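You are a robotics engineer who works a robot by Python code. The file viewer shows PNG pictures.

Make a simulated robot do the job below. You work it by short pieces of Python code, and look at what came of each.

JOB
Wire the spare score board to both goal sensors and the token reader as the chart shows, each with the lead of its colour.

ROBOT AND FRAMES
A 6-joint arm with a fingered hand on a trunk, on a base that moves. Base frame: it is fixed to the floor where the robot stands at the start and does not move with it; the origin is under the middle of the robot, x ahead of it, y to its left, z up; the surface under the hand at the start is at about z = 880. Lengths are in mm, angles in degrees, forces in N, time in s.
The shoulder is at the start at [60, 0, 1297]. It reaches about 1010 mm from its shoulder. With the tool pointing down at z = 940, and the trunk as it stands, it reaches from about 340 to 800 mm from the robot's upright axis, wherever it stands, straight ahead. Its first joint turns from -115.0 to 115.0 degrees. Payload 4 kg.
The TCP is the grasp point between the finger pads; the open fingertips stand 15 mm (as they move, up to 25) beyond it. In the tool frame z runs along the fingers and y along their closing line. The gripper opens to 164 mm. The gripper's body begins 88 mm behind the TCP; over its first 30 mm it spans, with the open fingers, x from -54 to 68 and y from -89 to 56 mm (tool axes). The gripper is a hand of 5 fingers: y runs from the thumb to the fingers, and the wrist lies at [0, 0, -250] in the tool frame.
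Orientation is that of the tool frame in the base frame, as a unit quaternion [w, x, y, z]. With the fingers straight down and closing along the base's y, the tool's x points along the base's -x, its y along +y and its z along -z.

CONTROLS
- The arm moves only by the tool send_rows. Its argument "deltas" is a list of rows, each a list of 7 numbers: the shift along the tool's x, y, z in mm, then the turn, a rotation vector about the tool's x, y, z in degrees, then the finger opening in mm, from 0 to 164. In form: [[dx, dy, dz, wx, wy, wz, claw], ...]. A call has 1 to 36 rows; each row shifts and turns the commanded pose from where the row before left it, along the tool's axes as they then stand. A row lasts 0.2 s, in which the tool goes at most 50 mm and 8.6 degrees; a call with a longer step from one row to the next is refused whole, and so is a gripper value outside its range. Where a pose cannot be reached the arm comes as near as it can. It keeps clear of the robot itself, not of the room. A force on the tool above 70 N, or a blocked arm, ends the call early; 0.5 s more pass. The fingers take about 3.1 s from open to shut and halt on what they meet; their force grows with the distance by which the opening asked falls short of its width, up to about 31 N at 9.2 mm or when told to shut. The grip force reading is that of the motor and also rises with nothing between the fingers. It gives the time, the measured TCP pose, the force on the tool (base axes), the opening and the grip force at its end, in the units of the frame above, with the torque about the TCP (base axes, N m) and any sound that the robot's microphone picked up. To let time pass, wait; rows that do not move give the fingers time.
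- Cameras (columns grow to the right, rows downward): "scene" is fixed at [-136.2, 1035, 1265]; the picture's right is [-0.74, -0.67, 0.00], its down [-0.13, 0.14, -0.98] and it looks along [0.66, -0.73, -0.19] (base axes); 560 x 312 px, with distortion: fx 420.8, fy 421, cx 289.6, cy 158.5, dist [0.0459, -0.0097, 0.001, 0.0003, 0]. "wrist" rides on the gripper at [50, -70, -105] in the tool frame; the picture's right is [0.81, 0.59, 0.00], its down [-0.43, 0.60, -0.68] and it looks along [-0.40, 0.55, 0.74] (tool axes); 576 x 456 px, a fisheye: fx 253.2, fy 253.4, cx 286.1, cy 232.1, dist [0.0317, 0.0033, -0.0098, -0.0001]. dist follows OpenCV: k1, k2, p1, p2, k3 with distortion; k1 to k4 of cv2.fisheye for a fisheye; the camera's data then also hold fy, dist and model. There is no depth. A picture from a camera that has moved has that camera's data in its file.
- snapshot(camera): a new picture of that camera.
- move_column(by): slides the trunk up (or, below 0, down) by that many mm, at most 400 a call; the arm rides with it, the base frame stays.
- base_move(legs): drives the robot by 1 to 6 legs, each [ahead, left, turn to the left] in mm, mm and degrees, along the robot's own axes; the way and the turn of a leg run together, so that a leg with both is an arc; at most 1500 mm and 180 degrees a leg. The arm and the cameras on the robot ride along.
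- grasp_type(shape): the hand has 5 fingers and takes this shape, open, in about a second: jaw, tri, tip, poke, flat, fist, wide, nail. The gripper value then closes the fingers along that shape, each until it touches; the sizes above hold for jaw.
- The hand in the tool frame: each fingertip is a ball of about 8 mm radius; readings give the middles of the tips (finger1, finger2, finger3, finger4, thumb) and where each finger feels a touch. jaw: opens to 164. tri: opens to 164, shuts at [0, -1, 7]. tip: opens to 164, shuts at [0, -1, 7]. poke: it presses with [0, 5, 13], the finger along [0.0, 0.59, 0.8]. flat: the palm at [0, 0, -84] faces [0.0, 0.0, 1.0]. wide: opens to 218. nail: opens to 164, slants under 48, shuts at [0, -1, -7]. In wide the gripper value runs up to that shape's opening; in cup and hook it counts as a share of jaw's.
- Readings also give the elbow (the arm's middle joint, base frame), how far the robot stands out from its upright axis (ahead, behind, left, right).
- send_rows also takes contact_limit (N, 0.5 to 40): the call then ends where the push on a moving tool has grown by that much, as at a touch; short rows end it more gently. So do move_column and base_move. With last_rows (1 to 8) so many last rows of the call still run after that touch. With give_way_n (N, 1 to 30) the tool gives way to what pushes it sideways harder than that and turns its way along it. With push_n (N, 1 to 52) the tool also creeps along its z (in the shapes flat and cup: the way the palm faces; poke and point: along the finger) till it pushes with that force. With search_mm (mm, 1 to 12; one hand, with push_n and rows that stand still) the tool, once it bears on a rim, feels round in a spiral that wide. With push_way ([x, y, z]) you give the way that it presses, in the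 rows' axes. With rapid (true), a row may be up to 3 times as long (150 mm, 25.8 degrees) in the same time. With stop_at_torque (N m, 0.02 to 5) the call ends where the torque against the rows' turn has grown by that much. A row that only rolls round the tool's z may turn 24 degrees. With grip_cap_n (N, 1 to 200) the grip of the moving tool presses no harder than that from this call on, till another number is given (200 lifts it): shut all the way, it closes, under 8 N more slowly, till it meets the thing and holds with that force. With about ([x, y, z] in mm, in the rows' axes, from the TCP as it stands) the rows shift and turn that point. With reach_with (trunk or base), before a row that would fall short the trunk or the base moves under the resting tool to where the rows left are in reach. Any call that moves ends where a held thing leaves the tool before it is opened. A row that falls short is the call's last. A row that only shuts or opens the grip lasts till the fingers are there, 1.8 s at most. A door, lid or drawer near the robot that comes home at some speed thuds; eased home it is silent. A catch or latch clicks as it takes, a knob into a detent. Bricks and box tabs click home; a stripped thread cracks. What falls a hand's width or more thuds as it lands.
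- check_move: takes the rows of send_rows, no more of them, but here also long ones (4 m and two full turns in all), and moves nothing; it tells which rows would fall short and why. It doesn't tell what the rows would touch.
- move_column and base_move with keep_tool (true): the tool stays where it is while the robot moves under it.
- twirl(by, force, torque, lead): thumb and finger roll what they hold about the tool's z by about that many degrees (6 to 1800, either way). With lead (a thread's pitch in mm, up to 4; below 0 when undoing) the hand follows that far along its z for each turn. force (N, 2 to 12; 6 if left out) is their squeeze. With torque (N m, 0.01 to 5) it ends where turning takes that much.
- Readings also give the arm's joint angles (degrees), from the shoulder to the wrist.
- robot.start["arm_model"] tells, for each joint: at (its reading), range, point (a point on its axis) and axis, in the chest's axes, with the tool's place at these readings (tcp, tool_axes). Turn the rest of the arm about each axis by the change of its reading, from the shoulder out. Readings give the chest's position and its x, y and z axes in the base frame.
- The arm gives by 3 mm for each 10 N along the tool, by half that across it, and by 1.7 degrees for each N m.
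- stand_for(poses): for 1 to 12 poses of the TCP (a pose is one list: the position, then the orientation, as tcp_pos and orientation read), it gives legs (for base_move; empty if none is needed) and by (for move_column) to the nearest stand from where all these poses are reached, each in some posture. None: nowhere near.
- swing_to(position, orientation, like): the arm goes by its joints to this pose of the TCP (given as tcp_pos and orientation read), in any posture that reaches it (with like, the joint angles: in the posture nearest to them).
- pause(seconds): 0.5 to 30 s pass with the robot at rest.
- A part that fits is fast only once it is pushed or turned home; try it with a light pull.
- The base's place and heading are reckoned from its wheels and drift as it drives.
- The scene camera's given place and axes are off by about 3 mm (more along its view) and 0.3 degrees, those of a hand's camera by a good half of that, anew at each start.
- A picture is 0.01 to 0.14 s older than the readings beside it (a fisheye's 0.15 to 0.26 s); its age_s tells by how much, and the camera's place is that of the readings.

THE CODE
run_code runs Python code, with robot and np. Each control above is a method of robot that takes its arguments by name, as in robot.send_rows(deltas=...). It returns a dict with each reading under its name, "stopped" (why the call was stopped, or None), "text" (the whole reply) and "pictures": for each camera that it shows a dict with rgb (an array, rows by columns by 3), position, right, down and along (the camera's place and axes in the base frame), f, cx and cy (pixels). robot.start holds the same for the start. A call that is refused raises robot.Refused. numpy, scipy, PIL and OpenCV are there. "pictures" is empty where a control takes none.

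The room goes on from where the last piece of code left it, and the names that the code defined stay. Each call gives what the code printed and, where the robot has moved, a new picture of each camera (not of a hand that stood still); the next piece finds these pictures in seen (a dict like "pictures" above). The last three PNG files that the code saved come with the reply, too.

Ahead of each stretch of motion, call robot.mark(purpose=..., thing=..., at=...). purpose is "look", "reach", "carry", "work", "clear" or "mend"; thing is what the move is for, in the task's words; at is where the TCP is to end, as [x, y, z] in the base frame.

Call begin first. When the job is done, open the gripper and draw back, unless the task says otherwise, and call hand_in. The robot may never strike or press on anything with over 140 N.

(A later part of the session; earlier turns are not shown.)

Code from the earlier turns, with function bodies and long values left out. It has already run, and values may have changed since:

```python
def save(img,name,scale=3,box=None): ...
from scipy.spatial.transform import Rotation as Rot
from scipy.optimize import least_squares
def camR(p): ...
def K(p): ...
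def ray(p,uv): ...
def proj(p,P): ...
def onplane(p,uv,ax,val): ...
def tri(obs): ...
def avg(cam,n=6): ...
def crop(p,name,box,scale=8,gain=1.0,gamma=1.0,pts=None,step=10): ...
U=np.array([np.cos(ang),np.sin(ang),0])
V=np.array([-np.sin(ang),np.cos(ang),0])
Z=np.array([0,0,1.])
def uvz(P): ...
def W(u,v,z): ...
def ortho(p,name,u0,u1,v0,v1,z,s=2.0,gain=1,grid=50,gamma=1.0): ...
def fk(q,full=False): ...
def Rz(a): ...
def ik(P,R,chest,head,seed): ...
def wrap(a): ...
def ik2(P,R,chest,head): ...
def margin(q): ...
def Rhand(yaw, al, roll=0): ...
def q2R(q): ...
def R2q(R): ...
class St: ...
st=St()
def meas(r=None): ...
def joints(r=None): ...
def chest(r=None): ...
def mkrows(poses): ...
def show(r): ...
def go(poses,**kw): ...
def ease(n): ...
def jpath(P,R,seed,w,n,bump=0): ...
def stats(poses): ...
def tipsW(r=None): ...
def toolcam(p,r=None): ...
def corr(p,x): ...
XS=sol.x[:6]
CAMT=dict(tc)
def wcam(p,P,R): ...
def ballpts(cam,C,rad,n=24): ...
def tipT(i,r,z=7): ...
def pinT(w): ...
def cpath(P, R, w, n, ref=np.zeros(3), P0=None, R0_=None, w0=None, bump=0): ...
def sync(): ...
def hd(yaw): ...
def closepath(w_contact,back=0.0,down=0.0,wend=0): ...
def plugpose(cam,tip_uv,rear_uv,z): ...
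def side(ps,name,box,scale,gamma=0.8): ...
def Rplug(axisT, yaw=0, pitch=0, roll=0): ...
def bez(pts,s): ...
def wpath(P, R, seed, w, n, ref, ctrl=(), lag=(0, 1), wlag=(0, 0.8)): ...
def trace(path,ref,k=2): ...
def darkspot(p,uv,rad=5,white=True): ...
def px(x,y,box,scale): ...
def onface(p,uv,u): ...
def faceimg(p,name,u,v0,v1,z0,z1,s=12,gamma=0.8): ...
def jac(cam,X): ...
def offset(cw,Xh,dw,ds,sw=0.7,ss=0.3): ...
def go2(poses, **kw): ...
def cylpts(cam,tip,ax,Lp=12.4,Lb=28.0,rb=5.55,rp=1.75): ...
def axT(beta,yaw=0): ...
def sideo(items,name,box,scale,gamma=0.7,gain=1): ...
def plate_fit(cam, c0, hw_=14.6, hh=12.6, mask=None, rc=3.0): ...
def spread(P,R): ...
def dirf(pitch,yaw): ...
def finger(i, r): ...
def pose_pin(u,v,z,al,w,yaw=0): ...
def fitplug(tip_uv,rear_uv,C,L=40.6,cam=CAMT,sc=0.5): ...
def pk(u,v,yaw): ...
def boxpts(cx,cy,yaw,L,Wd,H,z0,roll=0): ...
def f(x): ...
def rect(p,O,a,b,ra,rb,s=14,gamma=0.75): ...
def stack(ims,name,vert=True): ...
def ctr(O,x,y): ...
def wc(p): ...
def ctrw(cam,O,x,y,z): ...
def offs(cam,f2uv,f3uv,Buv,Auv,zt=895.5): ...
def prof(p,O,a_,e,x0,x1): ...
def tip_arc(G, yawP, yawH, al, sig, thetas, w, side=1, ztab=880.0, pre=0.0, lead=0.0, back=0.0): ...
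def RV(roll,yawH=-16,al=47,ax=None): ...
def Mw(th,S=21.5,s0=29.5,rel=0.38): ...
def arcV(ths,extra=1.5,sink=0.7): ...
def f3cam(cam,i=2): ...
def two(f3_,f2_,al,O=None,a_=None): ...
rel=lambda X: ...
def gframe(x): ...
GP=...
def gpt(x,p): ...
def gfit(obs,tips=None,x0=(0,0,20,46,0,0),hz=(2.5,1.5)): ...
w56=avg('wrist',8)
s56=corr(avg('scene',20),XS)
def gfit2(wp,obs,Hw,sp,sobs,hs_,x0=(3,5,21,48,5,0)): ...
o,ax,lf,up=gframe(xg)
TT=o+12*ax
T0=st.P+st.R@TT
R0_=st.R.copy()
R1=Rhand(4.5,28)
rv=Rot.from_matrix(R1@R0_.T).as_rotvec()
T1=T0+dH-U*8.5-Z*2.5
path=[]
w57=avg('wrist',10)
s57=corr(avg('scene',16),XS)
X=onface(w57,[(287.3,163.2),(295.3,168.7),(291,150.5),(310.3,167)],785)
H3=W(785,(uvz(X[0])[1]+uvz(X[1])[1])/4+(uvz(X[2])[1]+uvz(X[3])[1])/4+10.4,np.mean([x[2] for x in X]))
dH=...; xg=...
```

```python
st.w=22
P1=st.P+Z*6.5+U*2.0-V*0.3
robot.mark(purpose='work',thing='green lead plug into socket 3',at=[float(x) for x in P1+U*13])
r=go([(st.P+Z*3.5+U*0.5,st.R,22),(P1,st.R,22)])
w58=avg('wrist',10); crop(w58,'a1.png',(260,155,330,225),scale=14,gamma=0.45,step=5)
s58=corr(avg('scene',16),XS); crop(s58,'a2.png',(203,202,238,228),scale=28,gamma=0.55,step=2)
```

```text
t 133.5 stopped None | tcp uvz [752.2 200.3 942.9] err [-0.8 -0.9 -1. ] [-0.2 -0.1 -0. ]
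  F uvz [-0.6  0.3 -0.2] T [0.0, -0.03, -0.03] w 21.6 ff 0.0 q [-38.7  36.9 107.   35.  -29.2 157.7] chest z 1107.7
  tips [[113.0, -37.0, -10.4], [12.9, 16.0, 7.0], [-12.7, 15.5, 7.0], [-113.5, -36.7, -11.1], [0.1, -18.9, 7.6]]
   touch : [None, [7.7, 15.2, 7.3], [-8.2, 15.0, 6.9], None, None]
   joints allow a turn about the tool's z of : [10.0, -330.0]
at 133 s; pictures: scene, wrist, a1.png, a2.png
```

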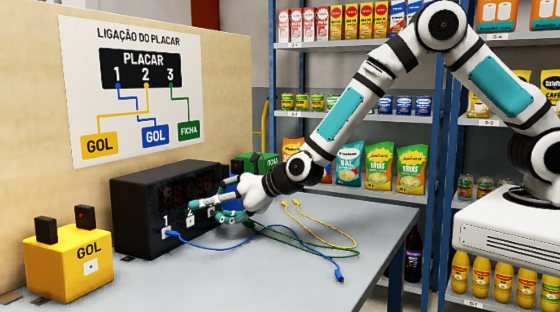

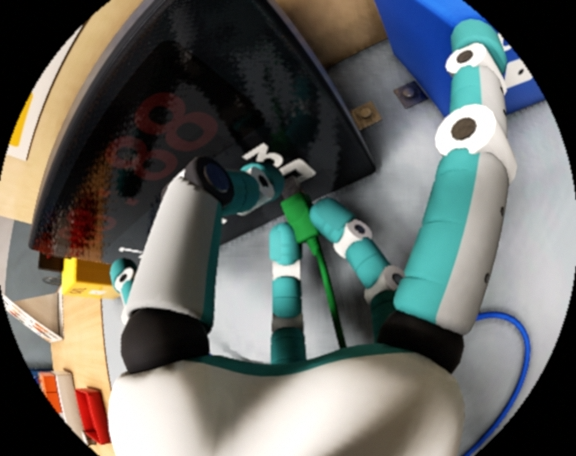

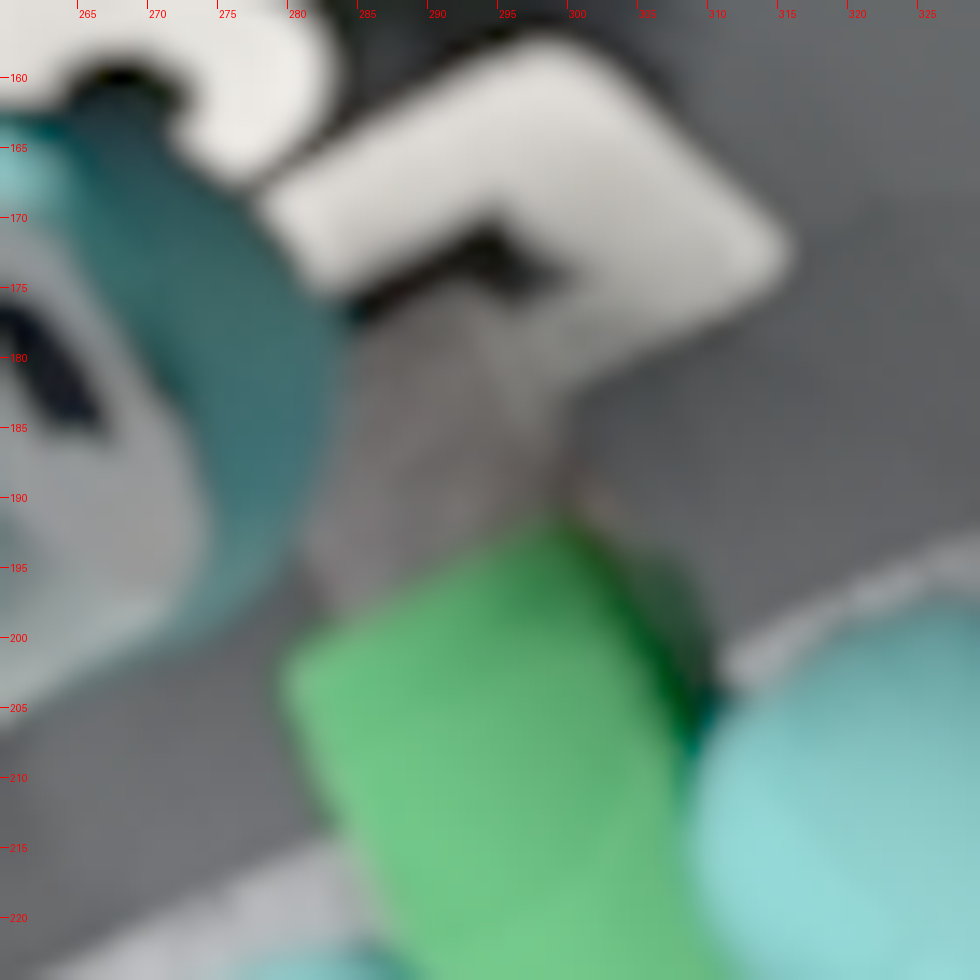

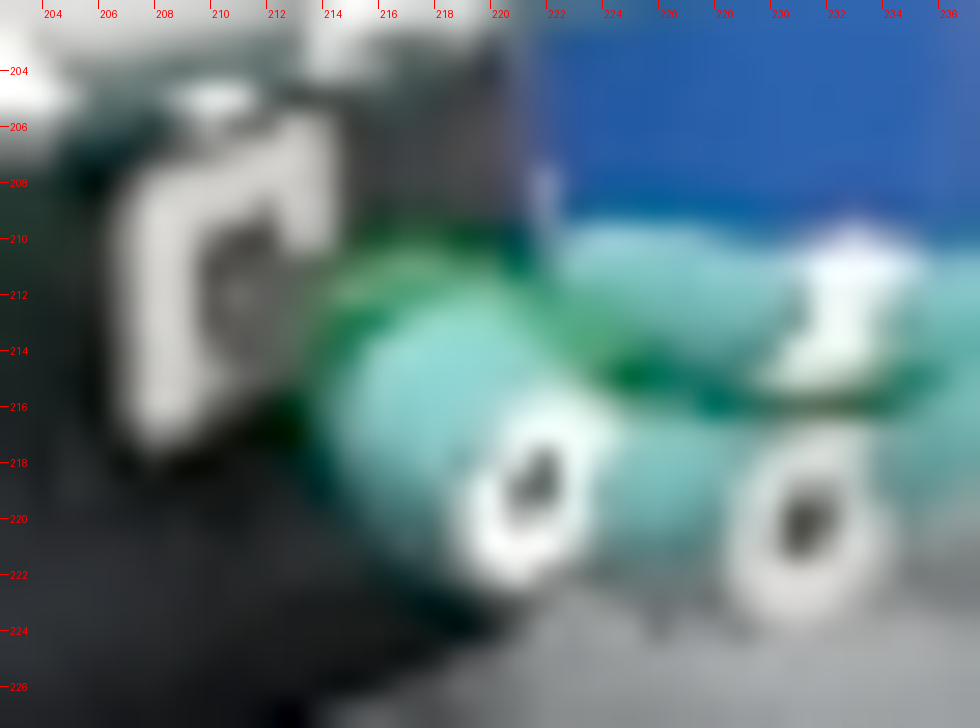

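```python
P0=st.P.copy()
path=[(P0+U*du+V*dv+Z*dz,st.R,22) for du,dv,dz in [(0.3,-1.5,0),(1.2,-2.3,0.2),(2.5,-2.3,0.4),(4,-2.3,0.7),(5.5,-2.3,1.0),(6.5,-2.3,1.3)]]
r=go(path,contact_limit=2.5)
print(uvz(st.P-P0).round(1))
w59=avg('wrist',10); crop(w59,'a1.png',(260,155,330,225),scale=14,gamma=0.45,step=5)
s59=corr(avg('scene',16),XS); crop(s59,'a2.png',(203,202,238,228),scale=28,gamma=0.55,step=2)
```

```text
t 135.1 stopped stopped in row 6: the force on the tool changed by as much as was asked; the commanded pose now lies on the row's line, as far along as the tool got | tcp uvz [755.4 198.5 944.1] err [-4.2 -0.4 -1.1] [-0.2 -0.1 -0. ]
  F uvz [0.9 0.  0.5] T [0.0, 0.03, 0.04] w 22.0 ff 0.1 q [-38.3  37.1 106.5  34.7 -28.8 157.8] chest z 1107.7
  tips [[113.0, -37.0, -10.4], [12.5, 14.4, 6.8], [-12.7, 15.5, 6.7], [-113.5, -36.7, -11.1], [0.1, -18.9, 7.6]]
   touch : [None, [8.2, 15.9, 7.7], [-7.7, 16.1, 6.4], None, None]
   joints allow a turn about the tool's z of : [10.0, -330.0]
   stopped in row 6 : the force on the tool changed by as much as was asked; the commanded pose now lies on the row's line, as far along as the tool got
[ 2.3 -2.7  0.2]
at 135 s; pictures: scene, wrist, a1.png, a2.png
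```

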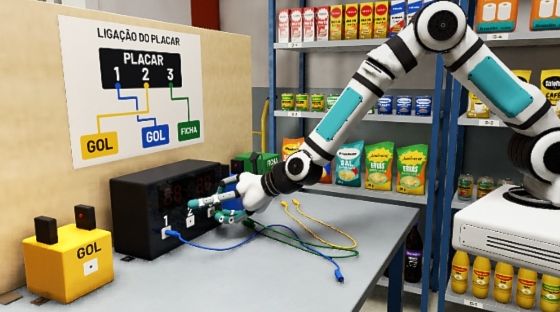

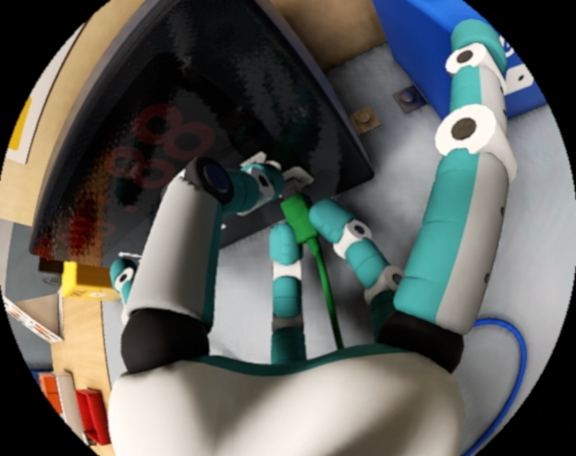

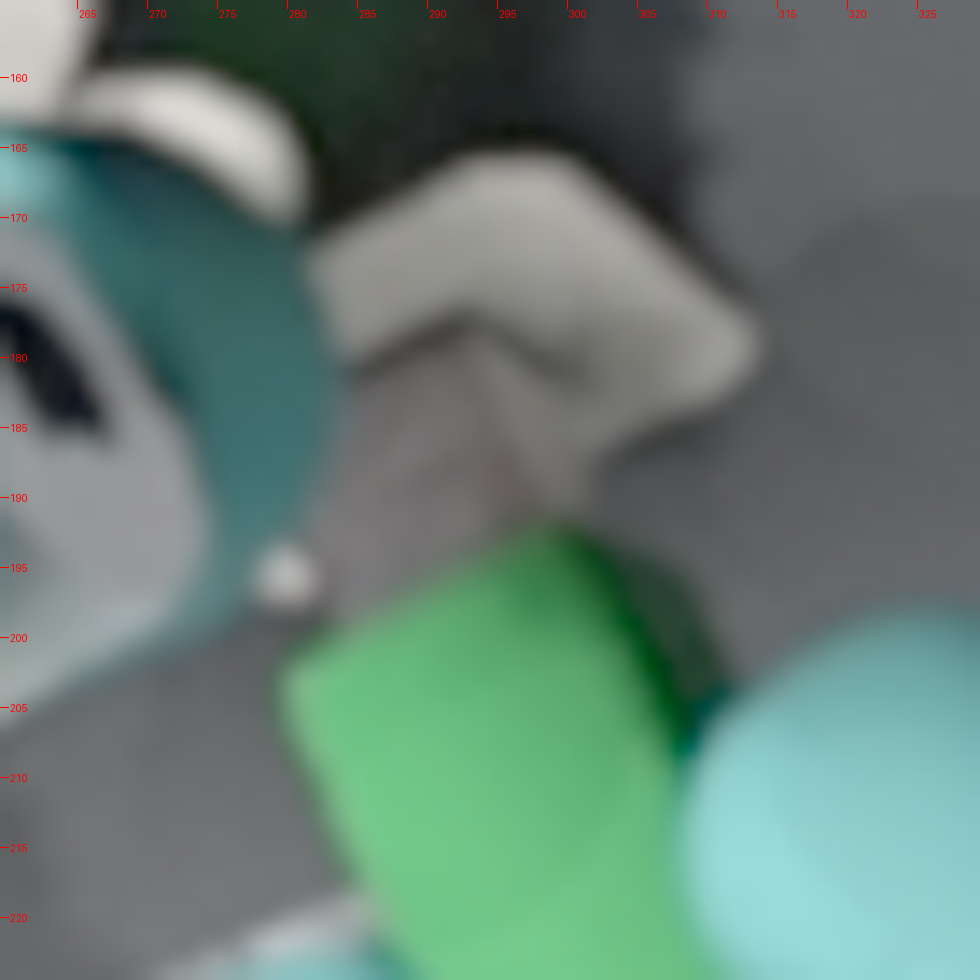

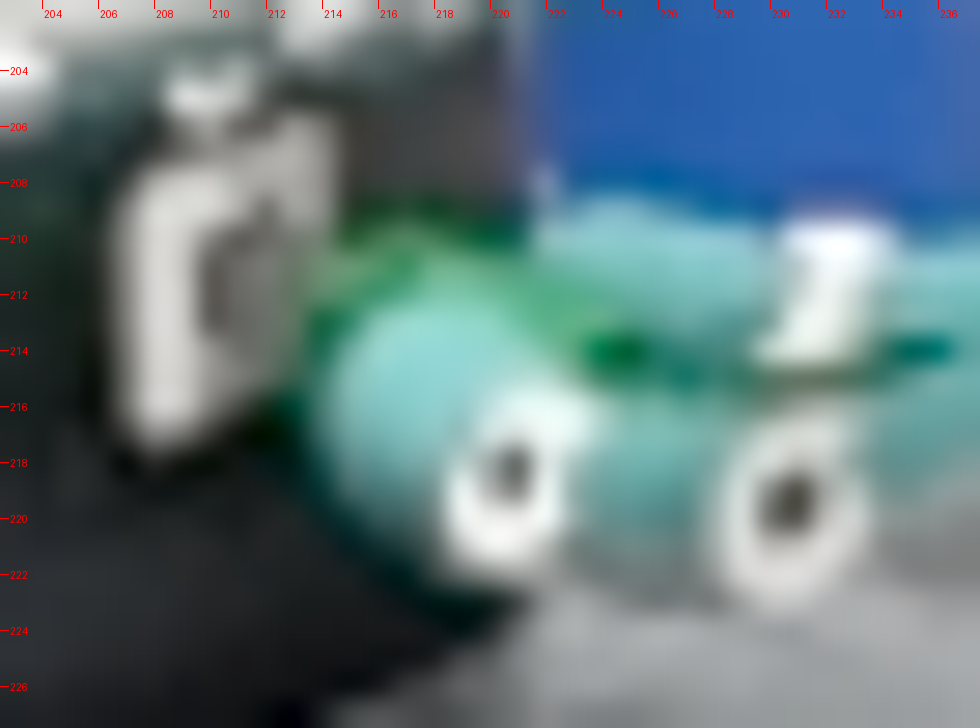

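```python
MT=np.array([0,15.3,6.9]); M0=st.P+st.R@MT; R0_=st.R.copy(); R1=Rhand(4.0,21); rv=Rot.from_matrix(R1@R0_.T).as_rotvec(); path=[]
for s_ in (0.2,0.45,0.7,0.9,1):
    R_=Rot.from_rotvec(rv*s_).as_matrix()@R0_; path.append((M0+Z*7.3*s_+U*(1.0+2.2*s_)-R_@MT,R_,22))
r=go(path+[path[-1]])
w60=avg('wrist',10); crop(w60,'a1.png',(260,155,350,255),scale=10,gamma=0.45,step=5)
s60=corr(avg('scene',16),XS); crop(s60,'a2.png',(203,198,238,224),scale=28,gamma=0.55,step=2)
```

```text
t 136.8 stopped None | tcp uvz [756.4 199.2 949.8] err [-0.1  0.9 -1.6] [0.2 0.4 0. ]
  F uvz [-2.6  1.7 -1.7] T [-0.02, 0.1, 0.04] w 21.4 ff 0.1 q [-38.8  38.5 108.5  29.2 -38.4 163.7] chest z 1107.7
  tips [[113.0, -37.0, -10.4], [13.1, 16.8, 7.8], [-13.5, 16.9, 7.7], [-113.5, -36.7, -11.1], [0.1, -18.9, 7.6]]
   touch : [None, [7.4, 17.0, 8.1], [-7.3, 16.3, 7.9], None, None]
   joints allow a turn about the tool's z of : [10.0, -330.0]
at 137 s; pictures: scene, wrist, a1.png, a2.png
```

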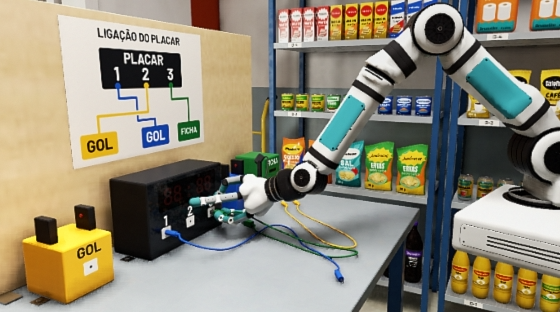

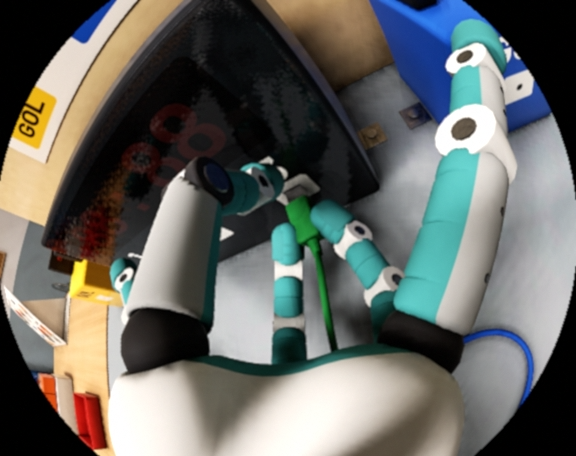

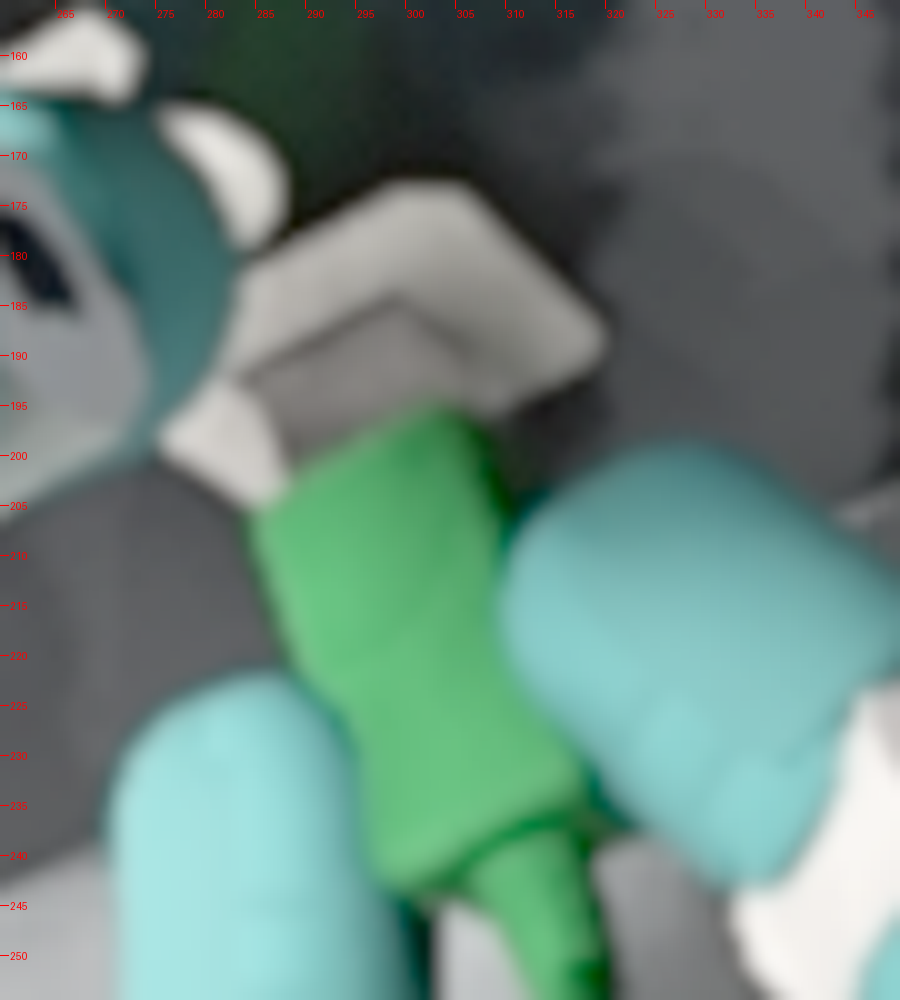

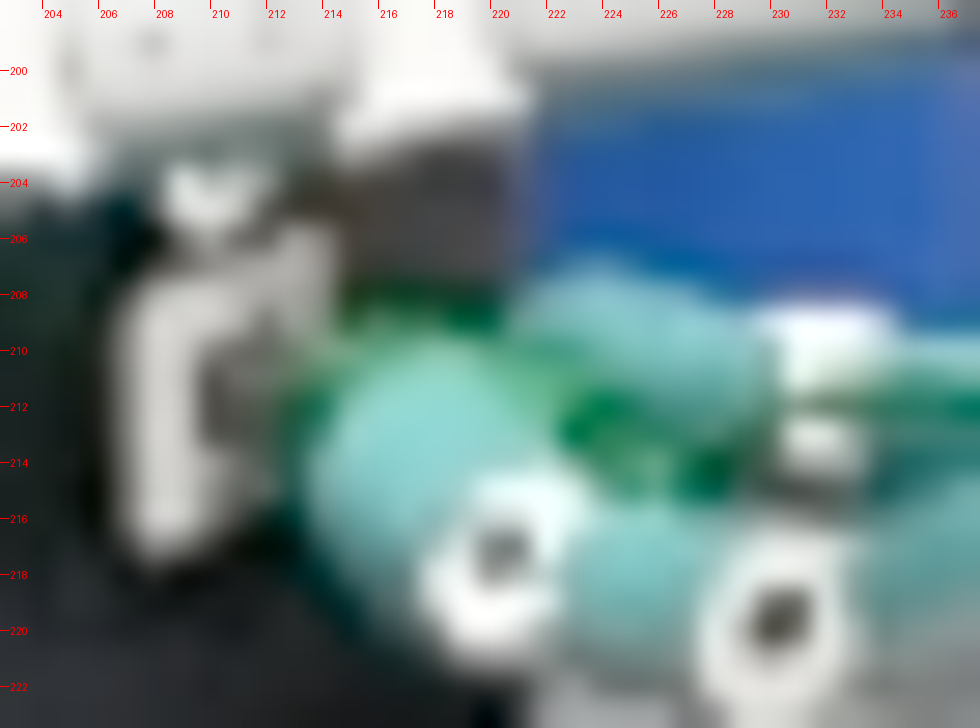

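```python
M0=st.P+st.R@MT-Z*0.8+V*0.4; R_=st.R.copy()
def mt(w): return np.array([0,0.809*(w/2+8),6.9])
path=[(M0-R_@mt(w_),R_,w_) for w_ in (18,14,10)]
r=go(path+[path[-1]])
P0=st.P.copy()
r=go([(P0+U*d,R_,10) for d in np.arange(1.5,16.1,1.5)],contact_limit=16)
print(uvz(st.P-P0).round(1))
w61=avg('wrist',10); crop(w61,'a1.png',(260,155,350,255),scale=10,gamma=0.45,step=5)
s61=corr(avg('scene',16),XS); crop(s61,'a2.png',(203,198,238,224),scale=28,gamma=0.55,step=2)
```

```text
t 138.9 stopped None | tcp uvz [754.4 200.  946.7] err [-0.4  1.4  0.6] [ 0.   0.2 -0.2]
  F uvz [ 0.5 -0.1 -0.8] T [-0.04, 0.06, -0.02] w 16.0 ff 22.1 q [-39.   38.9 108.5  29.3 -39.  163.9] chest z 1107.7
  tips [[94.2, -30.4, 3.9], [11.0, 4.6, 3.4], [-13.4, 4.4, 3.5], [-99.9, -33.3, -0.2], [-0.1, 0.6, -3.6]]
   touch : [None, [8.8, 6.0, 4.8], [-8.2, 4.8, 4.9], None, [0.3, 5.1, -0.9]]
   joints allow a turn about the tool's z of : [10.0, -330.0]
t 141.5 stopped None | tcp uvz [761.4 200.1 945.9] err [-8.3  1.5 -0.2] [-0.2  0.6 -0.2]
  F uvz [-16.5  -2.4   0.2] T [-0.09, 0.12, 0.01] w 17.5 ff 25.5 q [-38.6  39.9 106.5  29.8 -37.5 162.9] chest z 1107.9
  tips [[95.4, -30.7, 2.7], [13.5, 5.4, 3.1], [-12.5, 4.7, 3.1], [-88.7, -29.0, 5.6], [-0.1, 1.0, -3.6]]
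   touch : [None, [8.3, 4.8, 7.2], [-8.2, 5.1, 5.1], None, [0.1, 7.1, -2.9]]
   joints allow a turn about the tool's z of : [10.0, -330.0]
[15.  0.  0.]
at 141 s; pictures: scene, wrist, a1.png, a2.png
```

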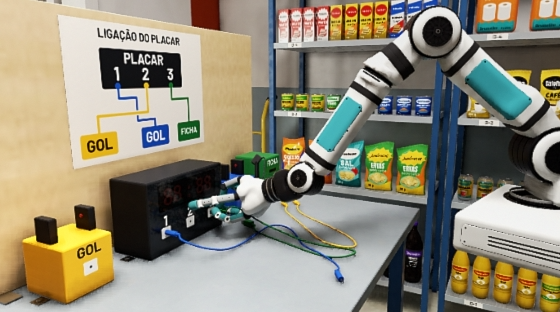

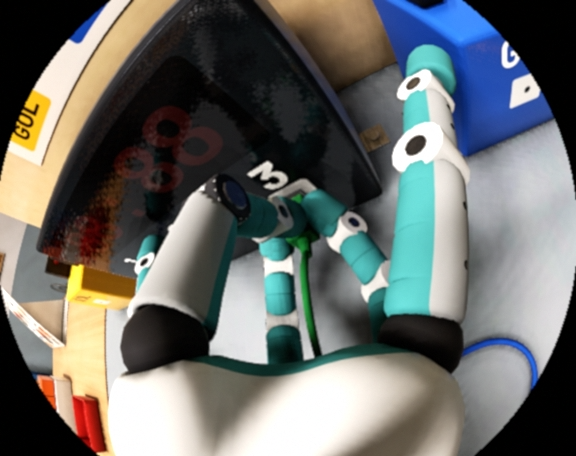

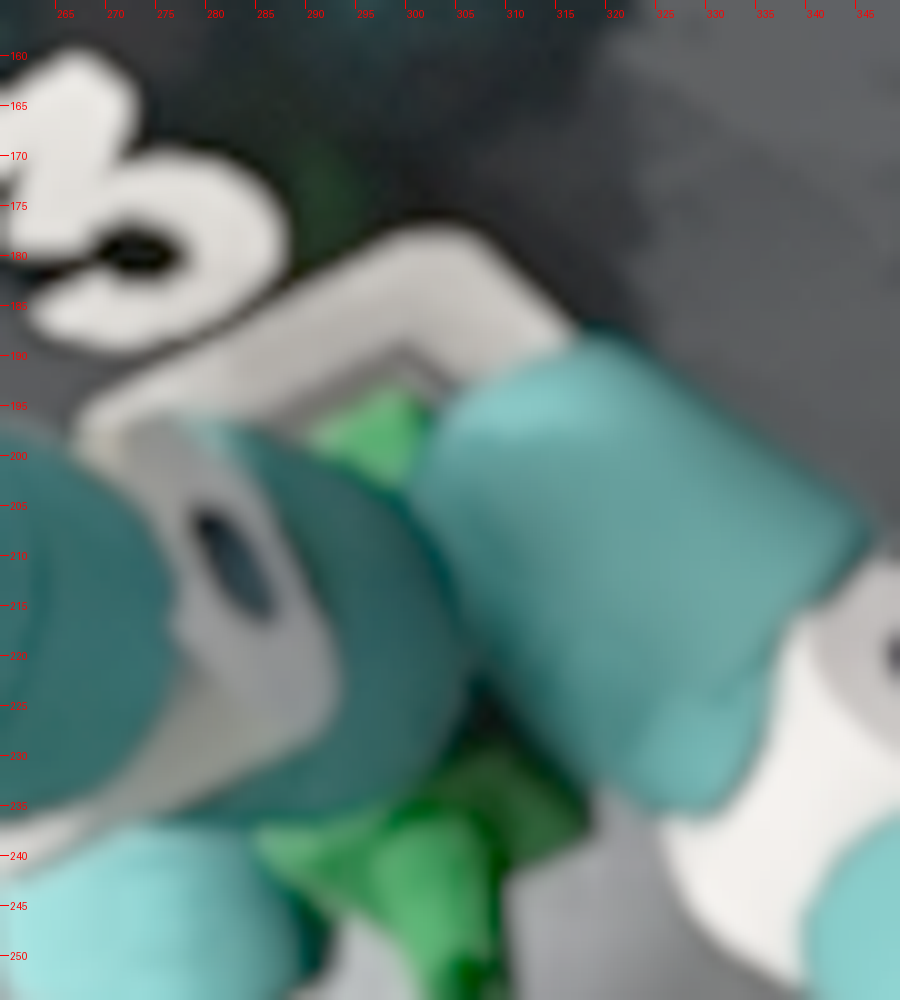

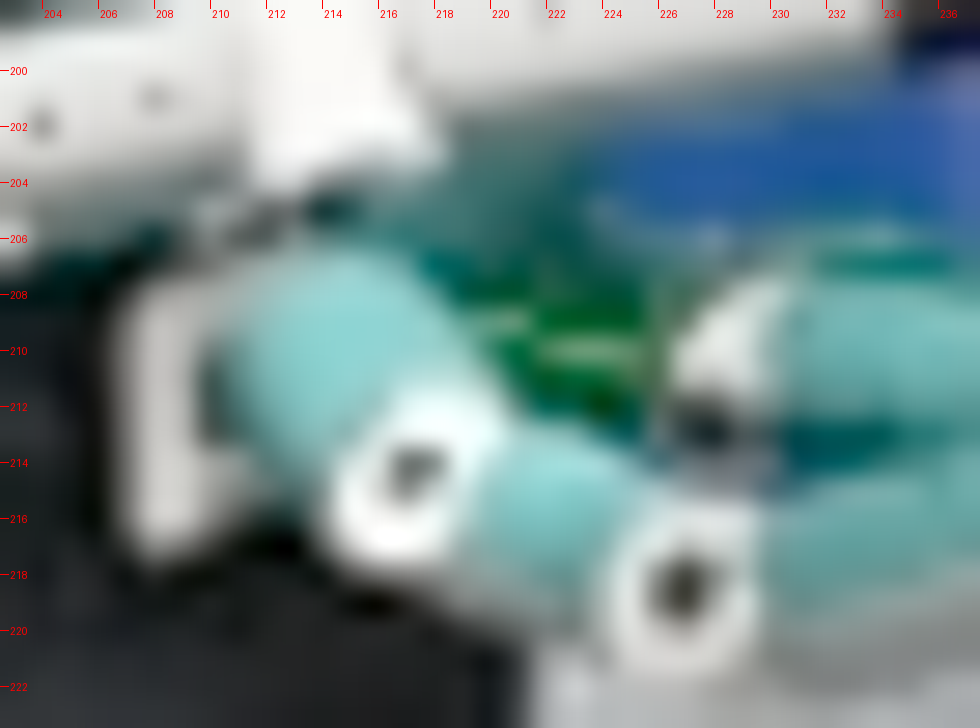

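```python
def sockfit(wp,corner_uv,obs,x0=(5,0,0,0)):
    Hc=onface(wp,[corner_uv],785)[0]+V*6.5-Z*4.6
    def P_(x,p):
        ax=hd(x[2])*np.cos(np.radians(x[1]))+Z*np.sin(np.radians(x[1])); lf=np.cross(Z,ax); lf/=np.linalg.norm(lf); up=np.cross(ax,lf)
        Q=Rot.from_rotvec(ax*np.radians(x[3])).as_matrix(); return Hc-ax*x[0]+ax*p[0]+Q@lf*p[1]+Q@up*p[2]
    s=least_squares(lambda x:np.r_[np.concatenate([(proj(wp,P_(x,GP[k]))[0]-uv)/0.8 for k,uv in obs.items()]),x[3]/4],x0)
    print('hole',uvz(Hc).round(1),'gap,pitch,yaw,roll',s.x.round(1),'cost',round(s.cost,1),'sd',np.sqrt(np.diag(np.linalg.inv(s.jac.T@s.jac))).round(1)); return s.x
sockfit(w60,(299,183.7),{'FL':(284,205.5),'FR':(304,194.5),'RL':(297,242),'RR':(318.5,232.5),'REL':(317.5,252)})
sockfit(w61,(299.7,188.8),{'FR':(299.3,193.3),'RR':(310,228.5),'RL':(284.5,238),'RRb':(319,237.5),'REL':(306,252)})
crop(w61,'a1.png',(265,175,335,275),scale=10,gamma=0.6,step=5)
```

```text
hole [785.  202.3 927.3] gap,pitch,yaw,roll [9.2 7.3 4.3 0.9] cost 3.6 sd [0.8 2.9 1.1 2.1]
hole [785.  202.  929.3] gap,pitch,yaw,roll [  6.5 -10.5   3.8   1.9] cost 7.5 sd [1.  2.  1.  1.6]
at 141 s; pictures: a1.png
```

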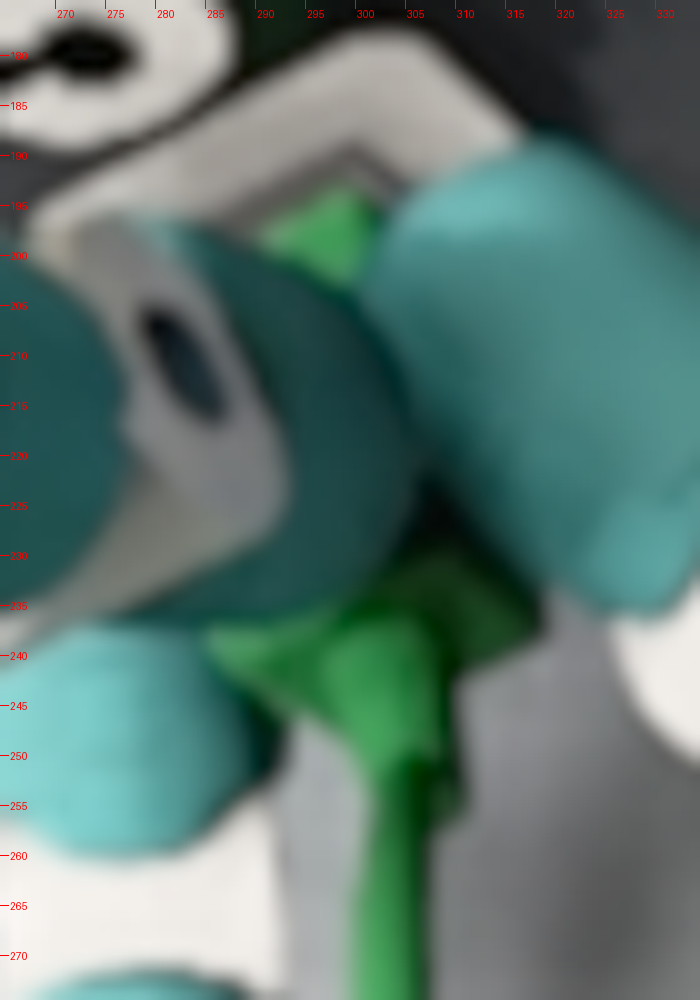

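```python
Pm,Rm=meas(); Hm=W(785,200.5,934); lead=st.P-Pm; path=[]; R0_=st.R.copy(); P0=st.P.copy()
for s_ in (0.3,0.65,1):
    Q=Rot.from_rotvec(-V*np.radians(7*s_)).as_matrix()
    path.append((Hm+Q@(Pm-Hm)+lead+(V*1.7-Z*1.5-U*1.0)*s_,Q@R0_,10))
print('dip',np.degrees(np.arcsin(-path[-1][1][2,2])),uvz(path[-1][0]-P0).round(1),ik(*path[-1][:2],*chest(),joints())[0].round(0))
r=go(path+[path[-1]])
w62=avg('wrist',8); crop(w62,'a1.png',(265,175,335,275),scale=10,gamma=0.6,step=5)
```

```text
dip 14.016366225002987 [-2.3  1.7 -4.5] [ 10.  51.  12.  70. -19. 123.]
t 142.8 stopped None | tcp uvz [763.1 200.  942.8] err [-4.4 -0.3  1.1] [-0.1  0.   0.1]
  F uvz [-10.2  -2.7   1.9] T [-0.08, 0.07, -0.04] w 17.0 ff 23.7 q [-39.   43.5 107.1  25.4 -48.6 167. ] chest z 1108.2
  tips [[95.4, -30.7, 2.7], [13.5, 5.4, 3.1], [-12.5, 4.7, 3.1], [-88.7, -29.0, 5.6], [-0.1, 1.0, -3.6]]
   touch : [None, [8.2, 4.9, 6.3], [-7.6, 5.4, 4.6], None, [0.0, 5.3, -1.5]]
   joints allow a turn about the tool's z of : [0.0, -340.0]
at 143 s; pictures: scene, wrist, a1.png
```

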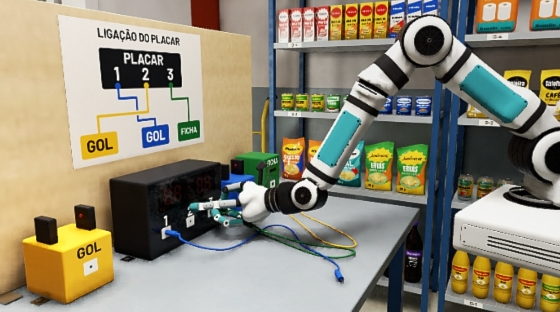

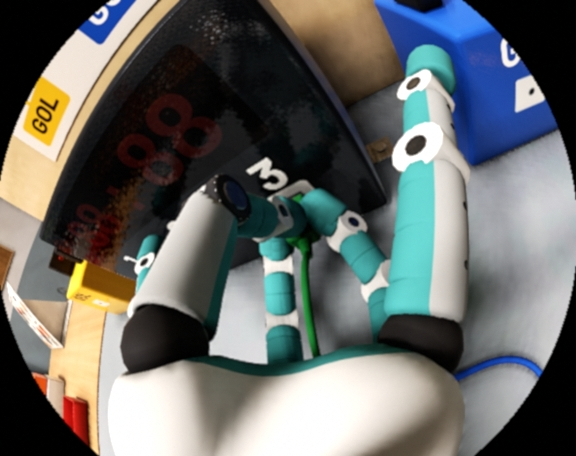

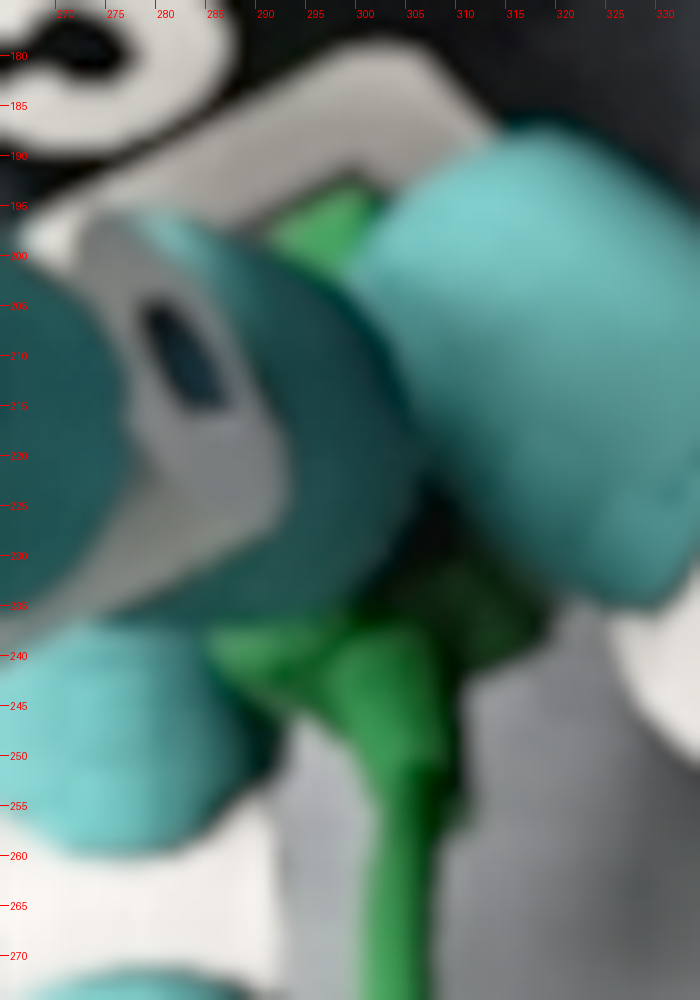

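```python
P0=st.P.copy(); R_=st.R.copy()
r=go([(P0+U*d-Z*min(d*0.15,0.6),R_,10) for d in np.arange(1.5,10.6,1.5)],contact_limit=12)
print(uvz(st.P-P0).round(1))
w63=avg('wrist',8); crop(w63,'a1.png',(265,175,335,275),scale=10,gamma=0.6,step=5)
```

```text
t 144.9 stopped stopped in row 7: the force on the tool changed by as much as was asked; the commanded pose now lies on the row's line, as far along as the tool got | tcp uvz [771.9 202.5 946.4] err [-6.1  2.2  5.3] [ 0.1 -0.2  0.2]
  F uvz [-7.   0.7  3.8] T [-0.03, -0.03, -0.06] w 9.6 ff 24.5 q [-38.7  44.1 105.4  25.1 -47.9 166.8] chest z 1107.8
  tips [[95.4, -30.7, 2.7], [10.9, 0.8, 1.6], [-11.1, 3.1, 2.6], [-88.7, -28.9, 4.9], [-0.1, 3.2, -3.6]]
   joints allow a turn about the tool's z of : [0.0, -340.0]
   heard : snap
   stopped in row 7 : the force on the tool changed by as much as was asked; the commanded pose now lies on the row's line, as far along as the tool got
[4.4 2.2 4.7]
at 145 s; pictures: scene, wrist, a1.png
```

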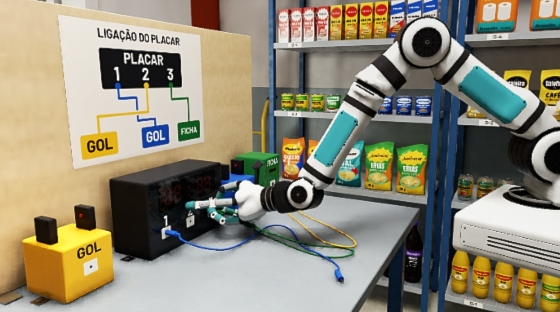

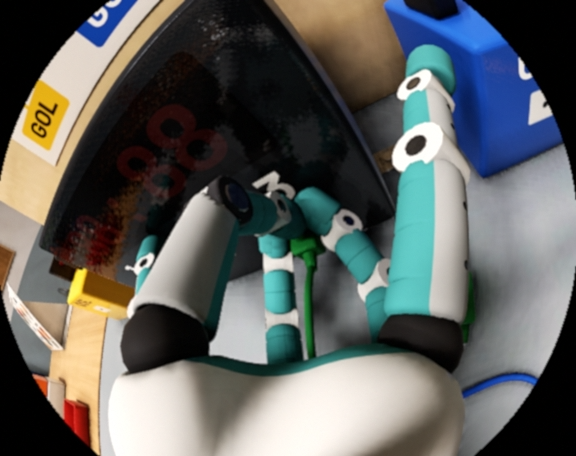

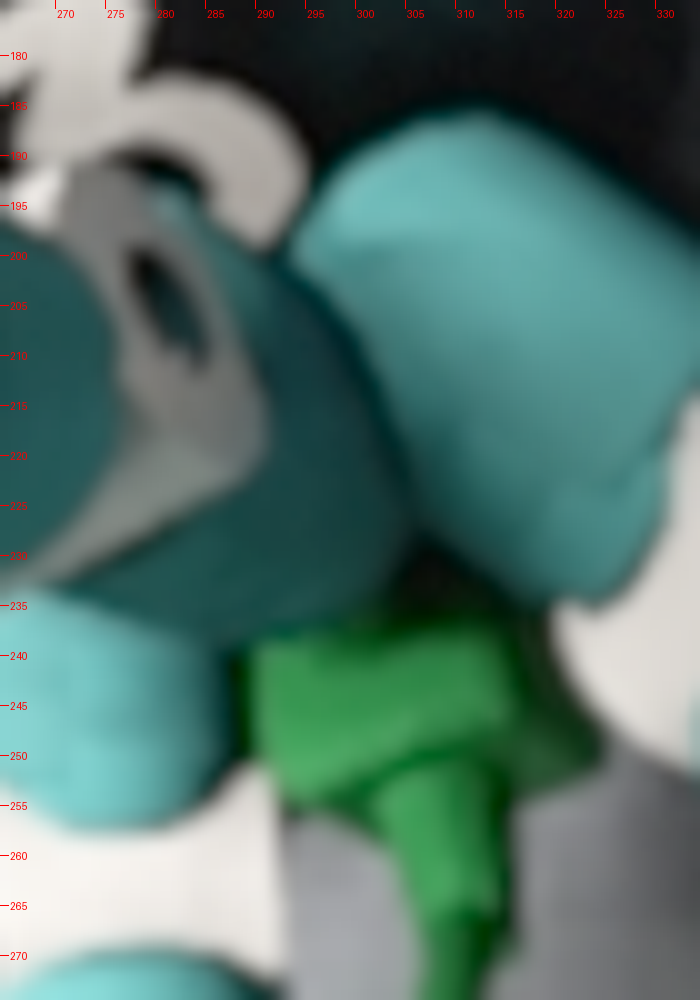

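```python
sync(); R_=Rhand(3,14.5); R0_=st.R.copy(); vv=201.0
path=[]
for u_,z_,w_ in [(769,946,16),(765,947,24),(763,946,32),(761.5,942,40),(761,935,43),(761,930.5,43)]:
    path.append((W(u_,vv,z_)-R_@pinT(w_),R_,w_))
stats(path); print([uvz(p[0]).round(1) for p in path])
robot.mark(purpose='reach',thing='green lead plug in socket 3, for a light pull',at=[float(x) for x in path[-1][0]])
r=go(path)
w64=avg('wrist',8); crop(w64,'a1.png',(265,165,345,265),scale=10,gamma=0.6,step=5)
s64=corr(avg('scene',12),XS); crop(s64,'a2.png',(203,198,238,224),scale=28,gamma=0.55,step=2)
```

```text
n 6 max step 15.4 1.4
[array([765.5, 200.8, 960.3]), array([762.3, 200.9, 964.4]), array([761.1, 200.9, 966.6]), array([760.4, 200.9, 965.7]), array([760.2, 201. , 959.9]), array([760.2, 201. , 955.4])]
t 146.6 stopped None | tcp uvz [761.9 199.6 949.6] err [ 1.7 -1.3 -5.8] [ 0.1  0.  -0. ]
  F uvz [-4.1  0.   0.1] T [0.01, -0.1, 0.02] w 45.2 ff 0.0 q [-39.4  42.2 107.5  27.5 -47.8 166.3] chest z 1107.7
  tips [[110.5, -35.9, -8.0], [17.6, 23.2, 6.3], [-18.9, 26.7, 7.7], [-111.7, -37.9, -10.9], [0.0, -29.0, 5.9]]
   touch : [None, None, None, None, [4.6, -30.0, 14.1]]
   joints allow a turn about the tool's z of : [0.0, -330.0]
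at 147 s; pictures: scene, wrist, a1.png, a2.png
```

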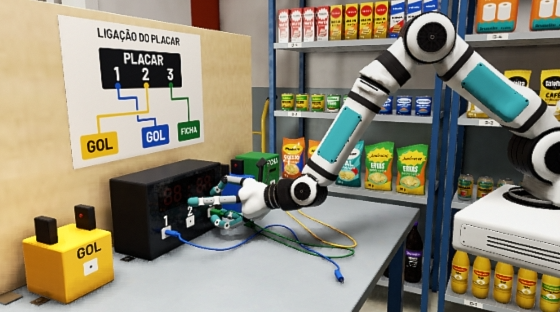

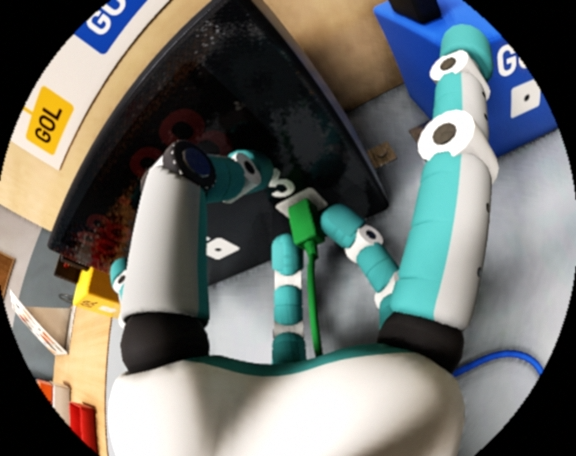

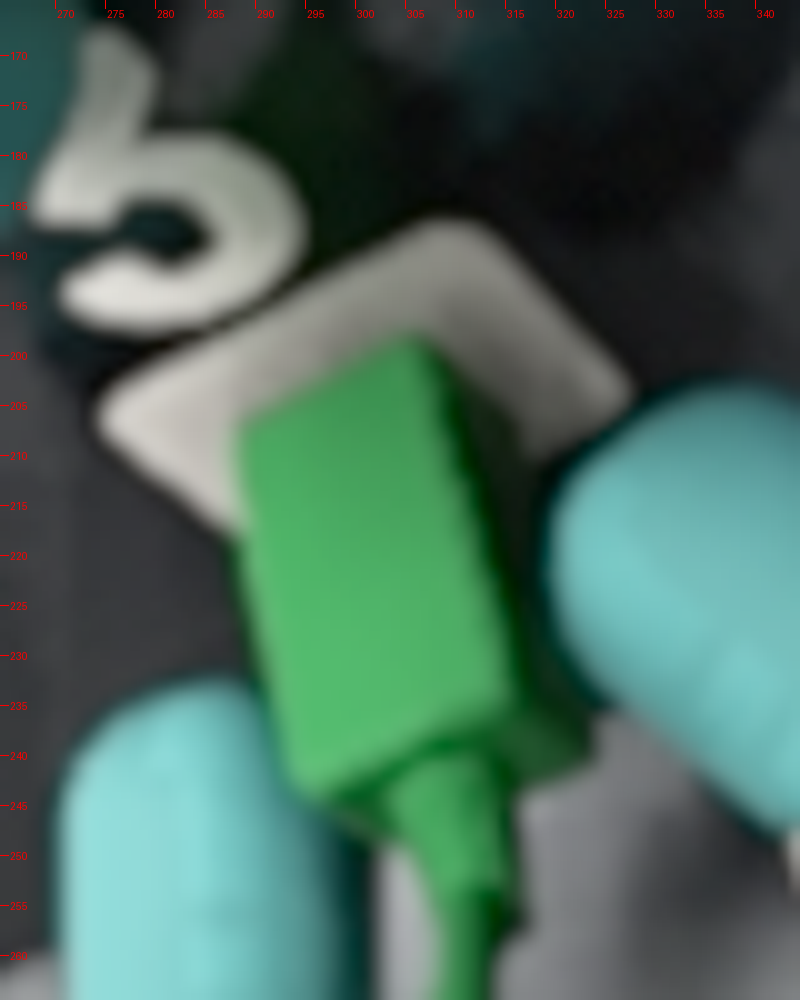

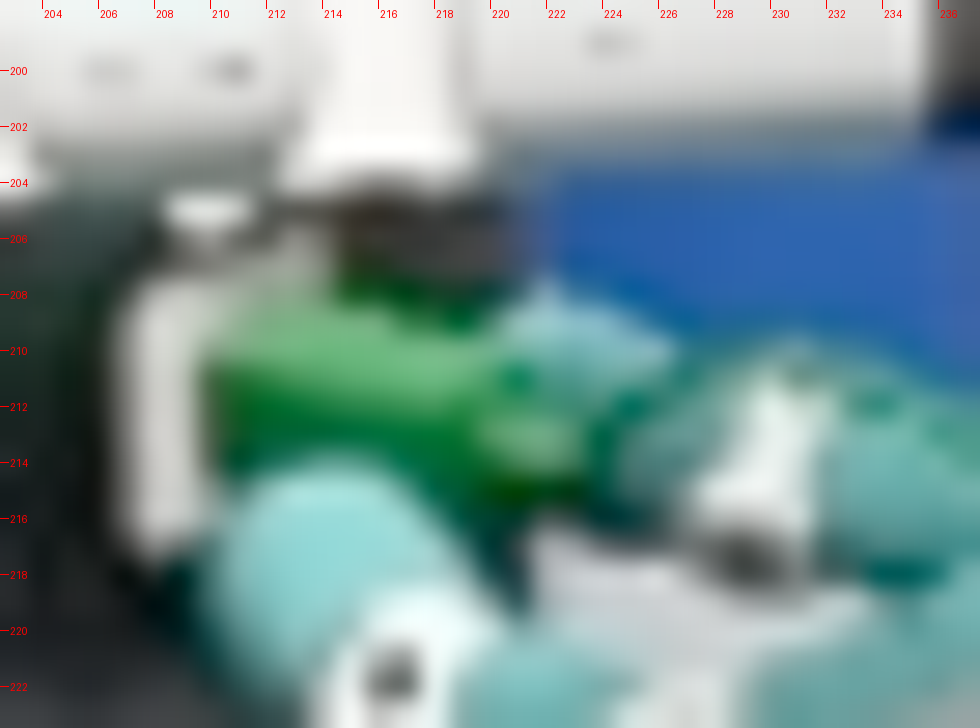

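```python
M0=st.P+st.R@pinT(43); R_=st.R.copy()
path=[(M0+Z*dz-U*1.0-R_@pinT(w_),R_,w_) for w_,dz in [(36,3),(29,4),(23,4)]]
robot.mark(purpose='work',thing='green lead plug in socket 3, light pull',at=[float(x) for x in path[-1][0]-U*4])
r=go(path+[path[-1]])
r=go([(st.P-U*d,R_,23) for d in (2,4,4,4)])
w65=avg('wrist',8); crop(w65,'a1.png',(265,165,345,265),scale=10,gamma=0.6,step=5)
```

```text
t 148.8 stopped stopped in row 4: the held thing left the tool; the commanded pose is now the measured one | tcp uvz [758.7 199.2 947.7] err [ 1.5 -1.6 -3.8] [ 0.   0.1 -0.2]
  F uvz [-0.6  0.8  2.5] T [0.02, -0.05, 0.04] w 23.0 ff 0.0 q [-39.6  42.3 107.9  27.6 -48.4 166.5] chest z 1107.8
  tips [[111.0, -36.0, -9.3], [13.3, 17.1, 8.3], [-14.2, 15.8, 8.5], [-111.9, -36.3, -10.4], [-0.3, -20.1, 5.9]]
   touch : [None, [8.1, 17.4, 7.5], [-8.2, 16.4, 7.9], None, None]
   joints allow a turn about the tool's z of : [0.0, -340.0]
   stopped in row 4 : the held thing left the tool; the commanded pose is now the measured one
t 149.5 stopped stopped in row 1: the held thing left the tool; the commanded pose is now the measured one | tcp uvz [759.2 199.5 947.9] err [4.5 0.3 0.2] [ 0.1  0.1 -0.2]
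  F uvz [-0.3 -0.4  2.3] T [-0.04, -0.02, -0.06] w 23.5 ff 0.3 q [-39.7  42.3 107.8  27.8 -48.2 166.3] chest z 1107.7
  tips [[112.9, -36.6, -11.5], [13.3, 17.1, 8.3], [-13.8, 16.6, 6.8], [-112.2, -37.1, -11.0], [-0.1, -20.3, 7.7]]
   touch : [None, [7.3, 17.7, 7.1], [-8.1, 17.1, 7.0], None, None]
   joints allow a turn about the tool's z of : [0.0, -340.0]
   stopped in row 1 : the held thing left the tool; the commanded pose is now the measured one
at 150 s; pictures: scene, wrist, a1.png
```

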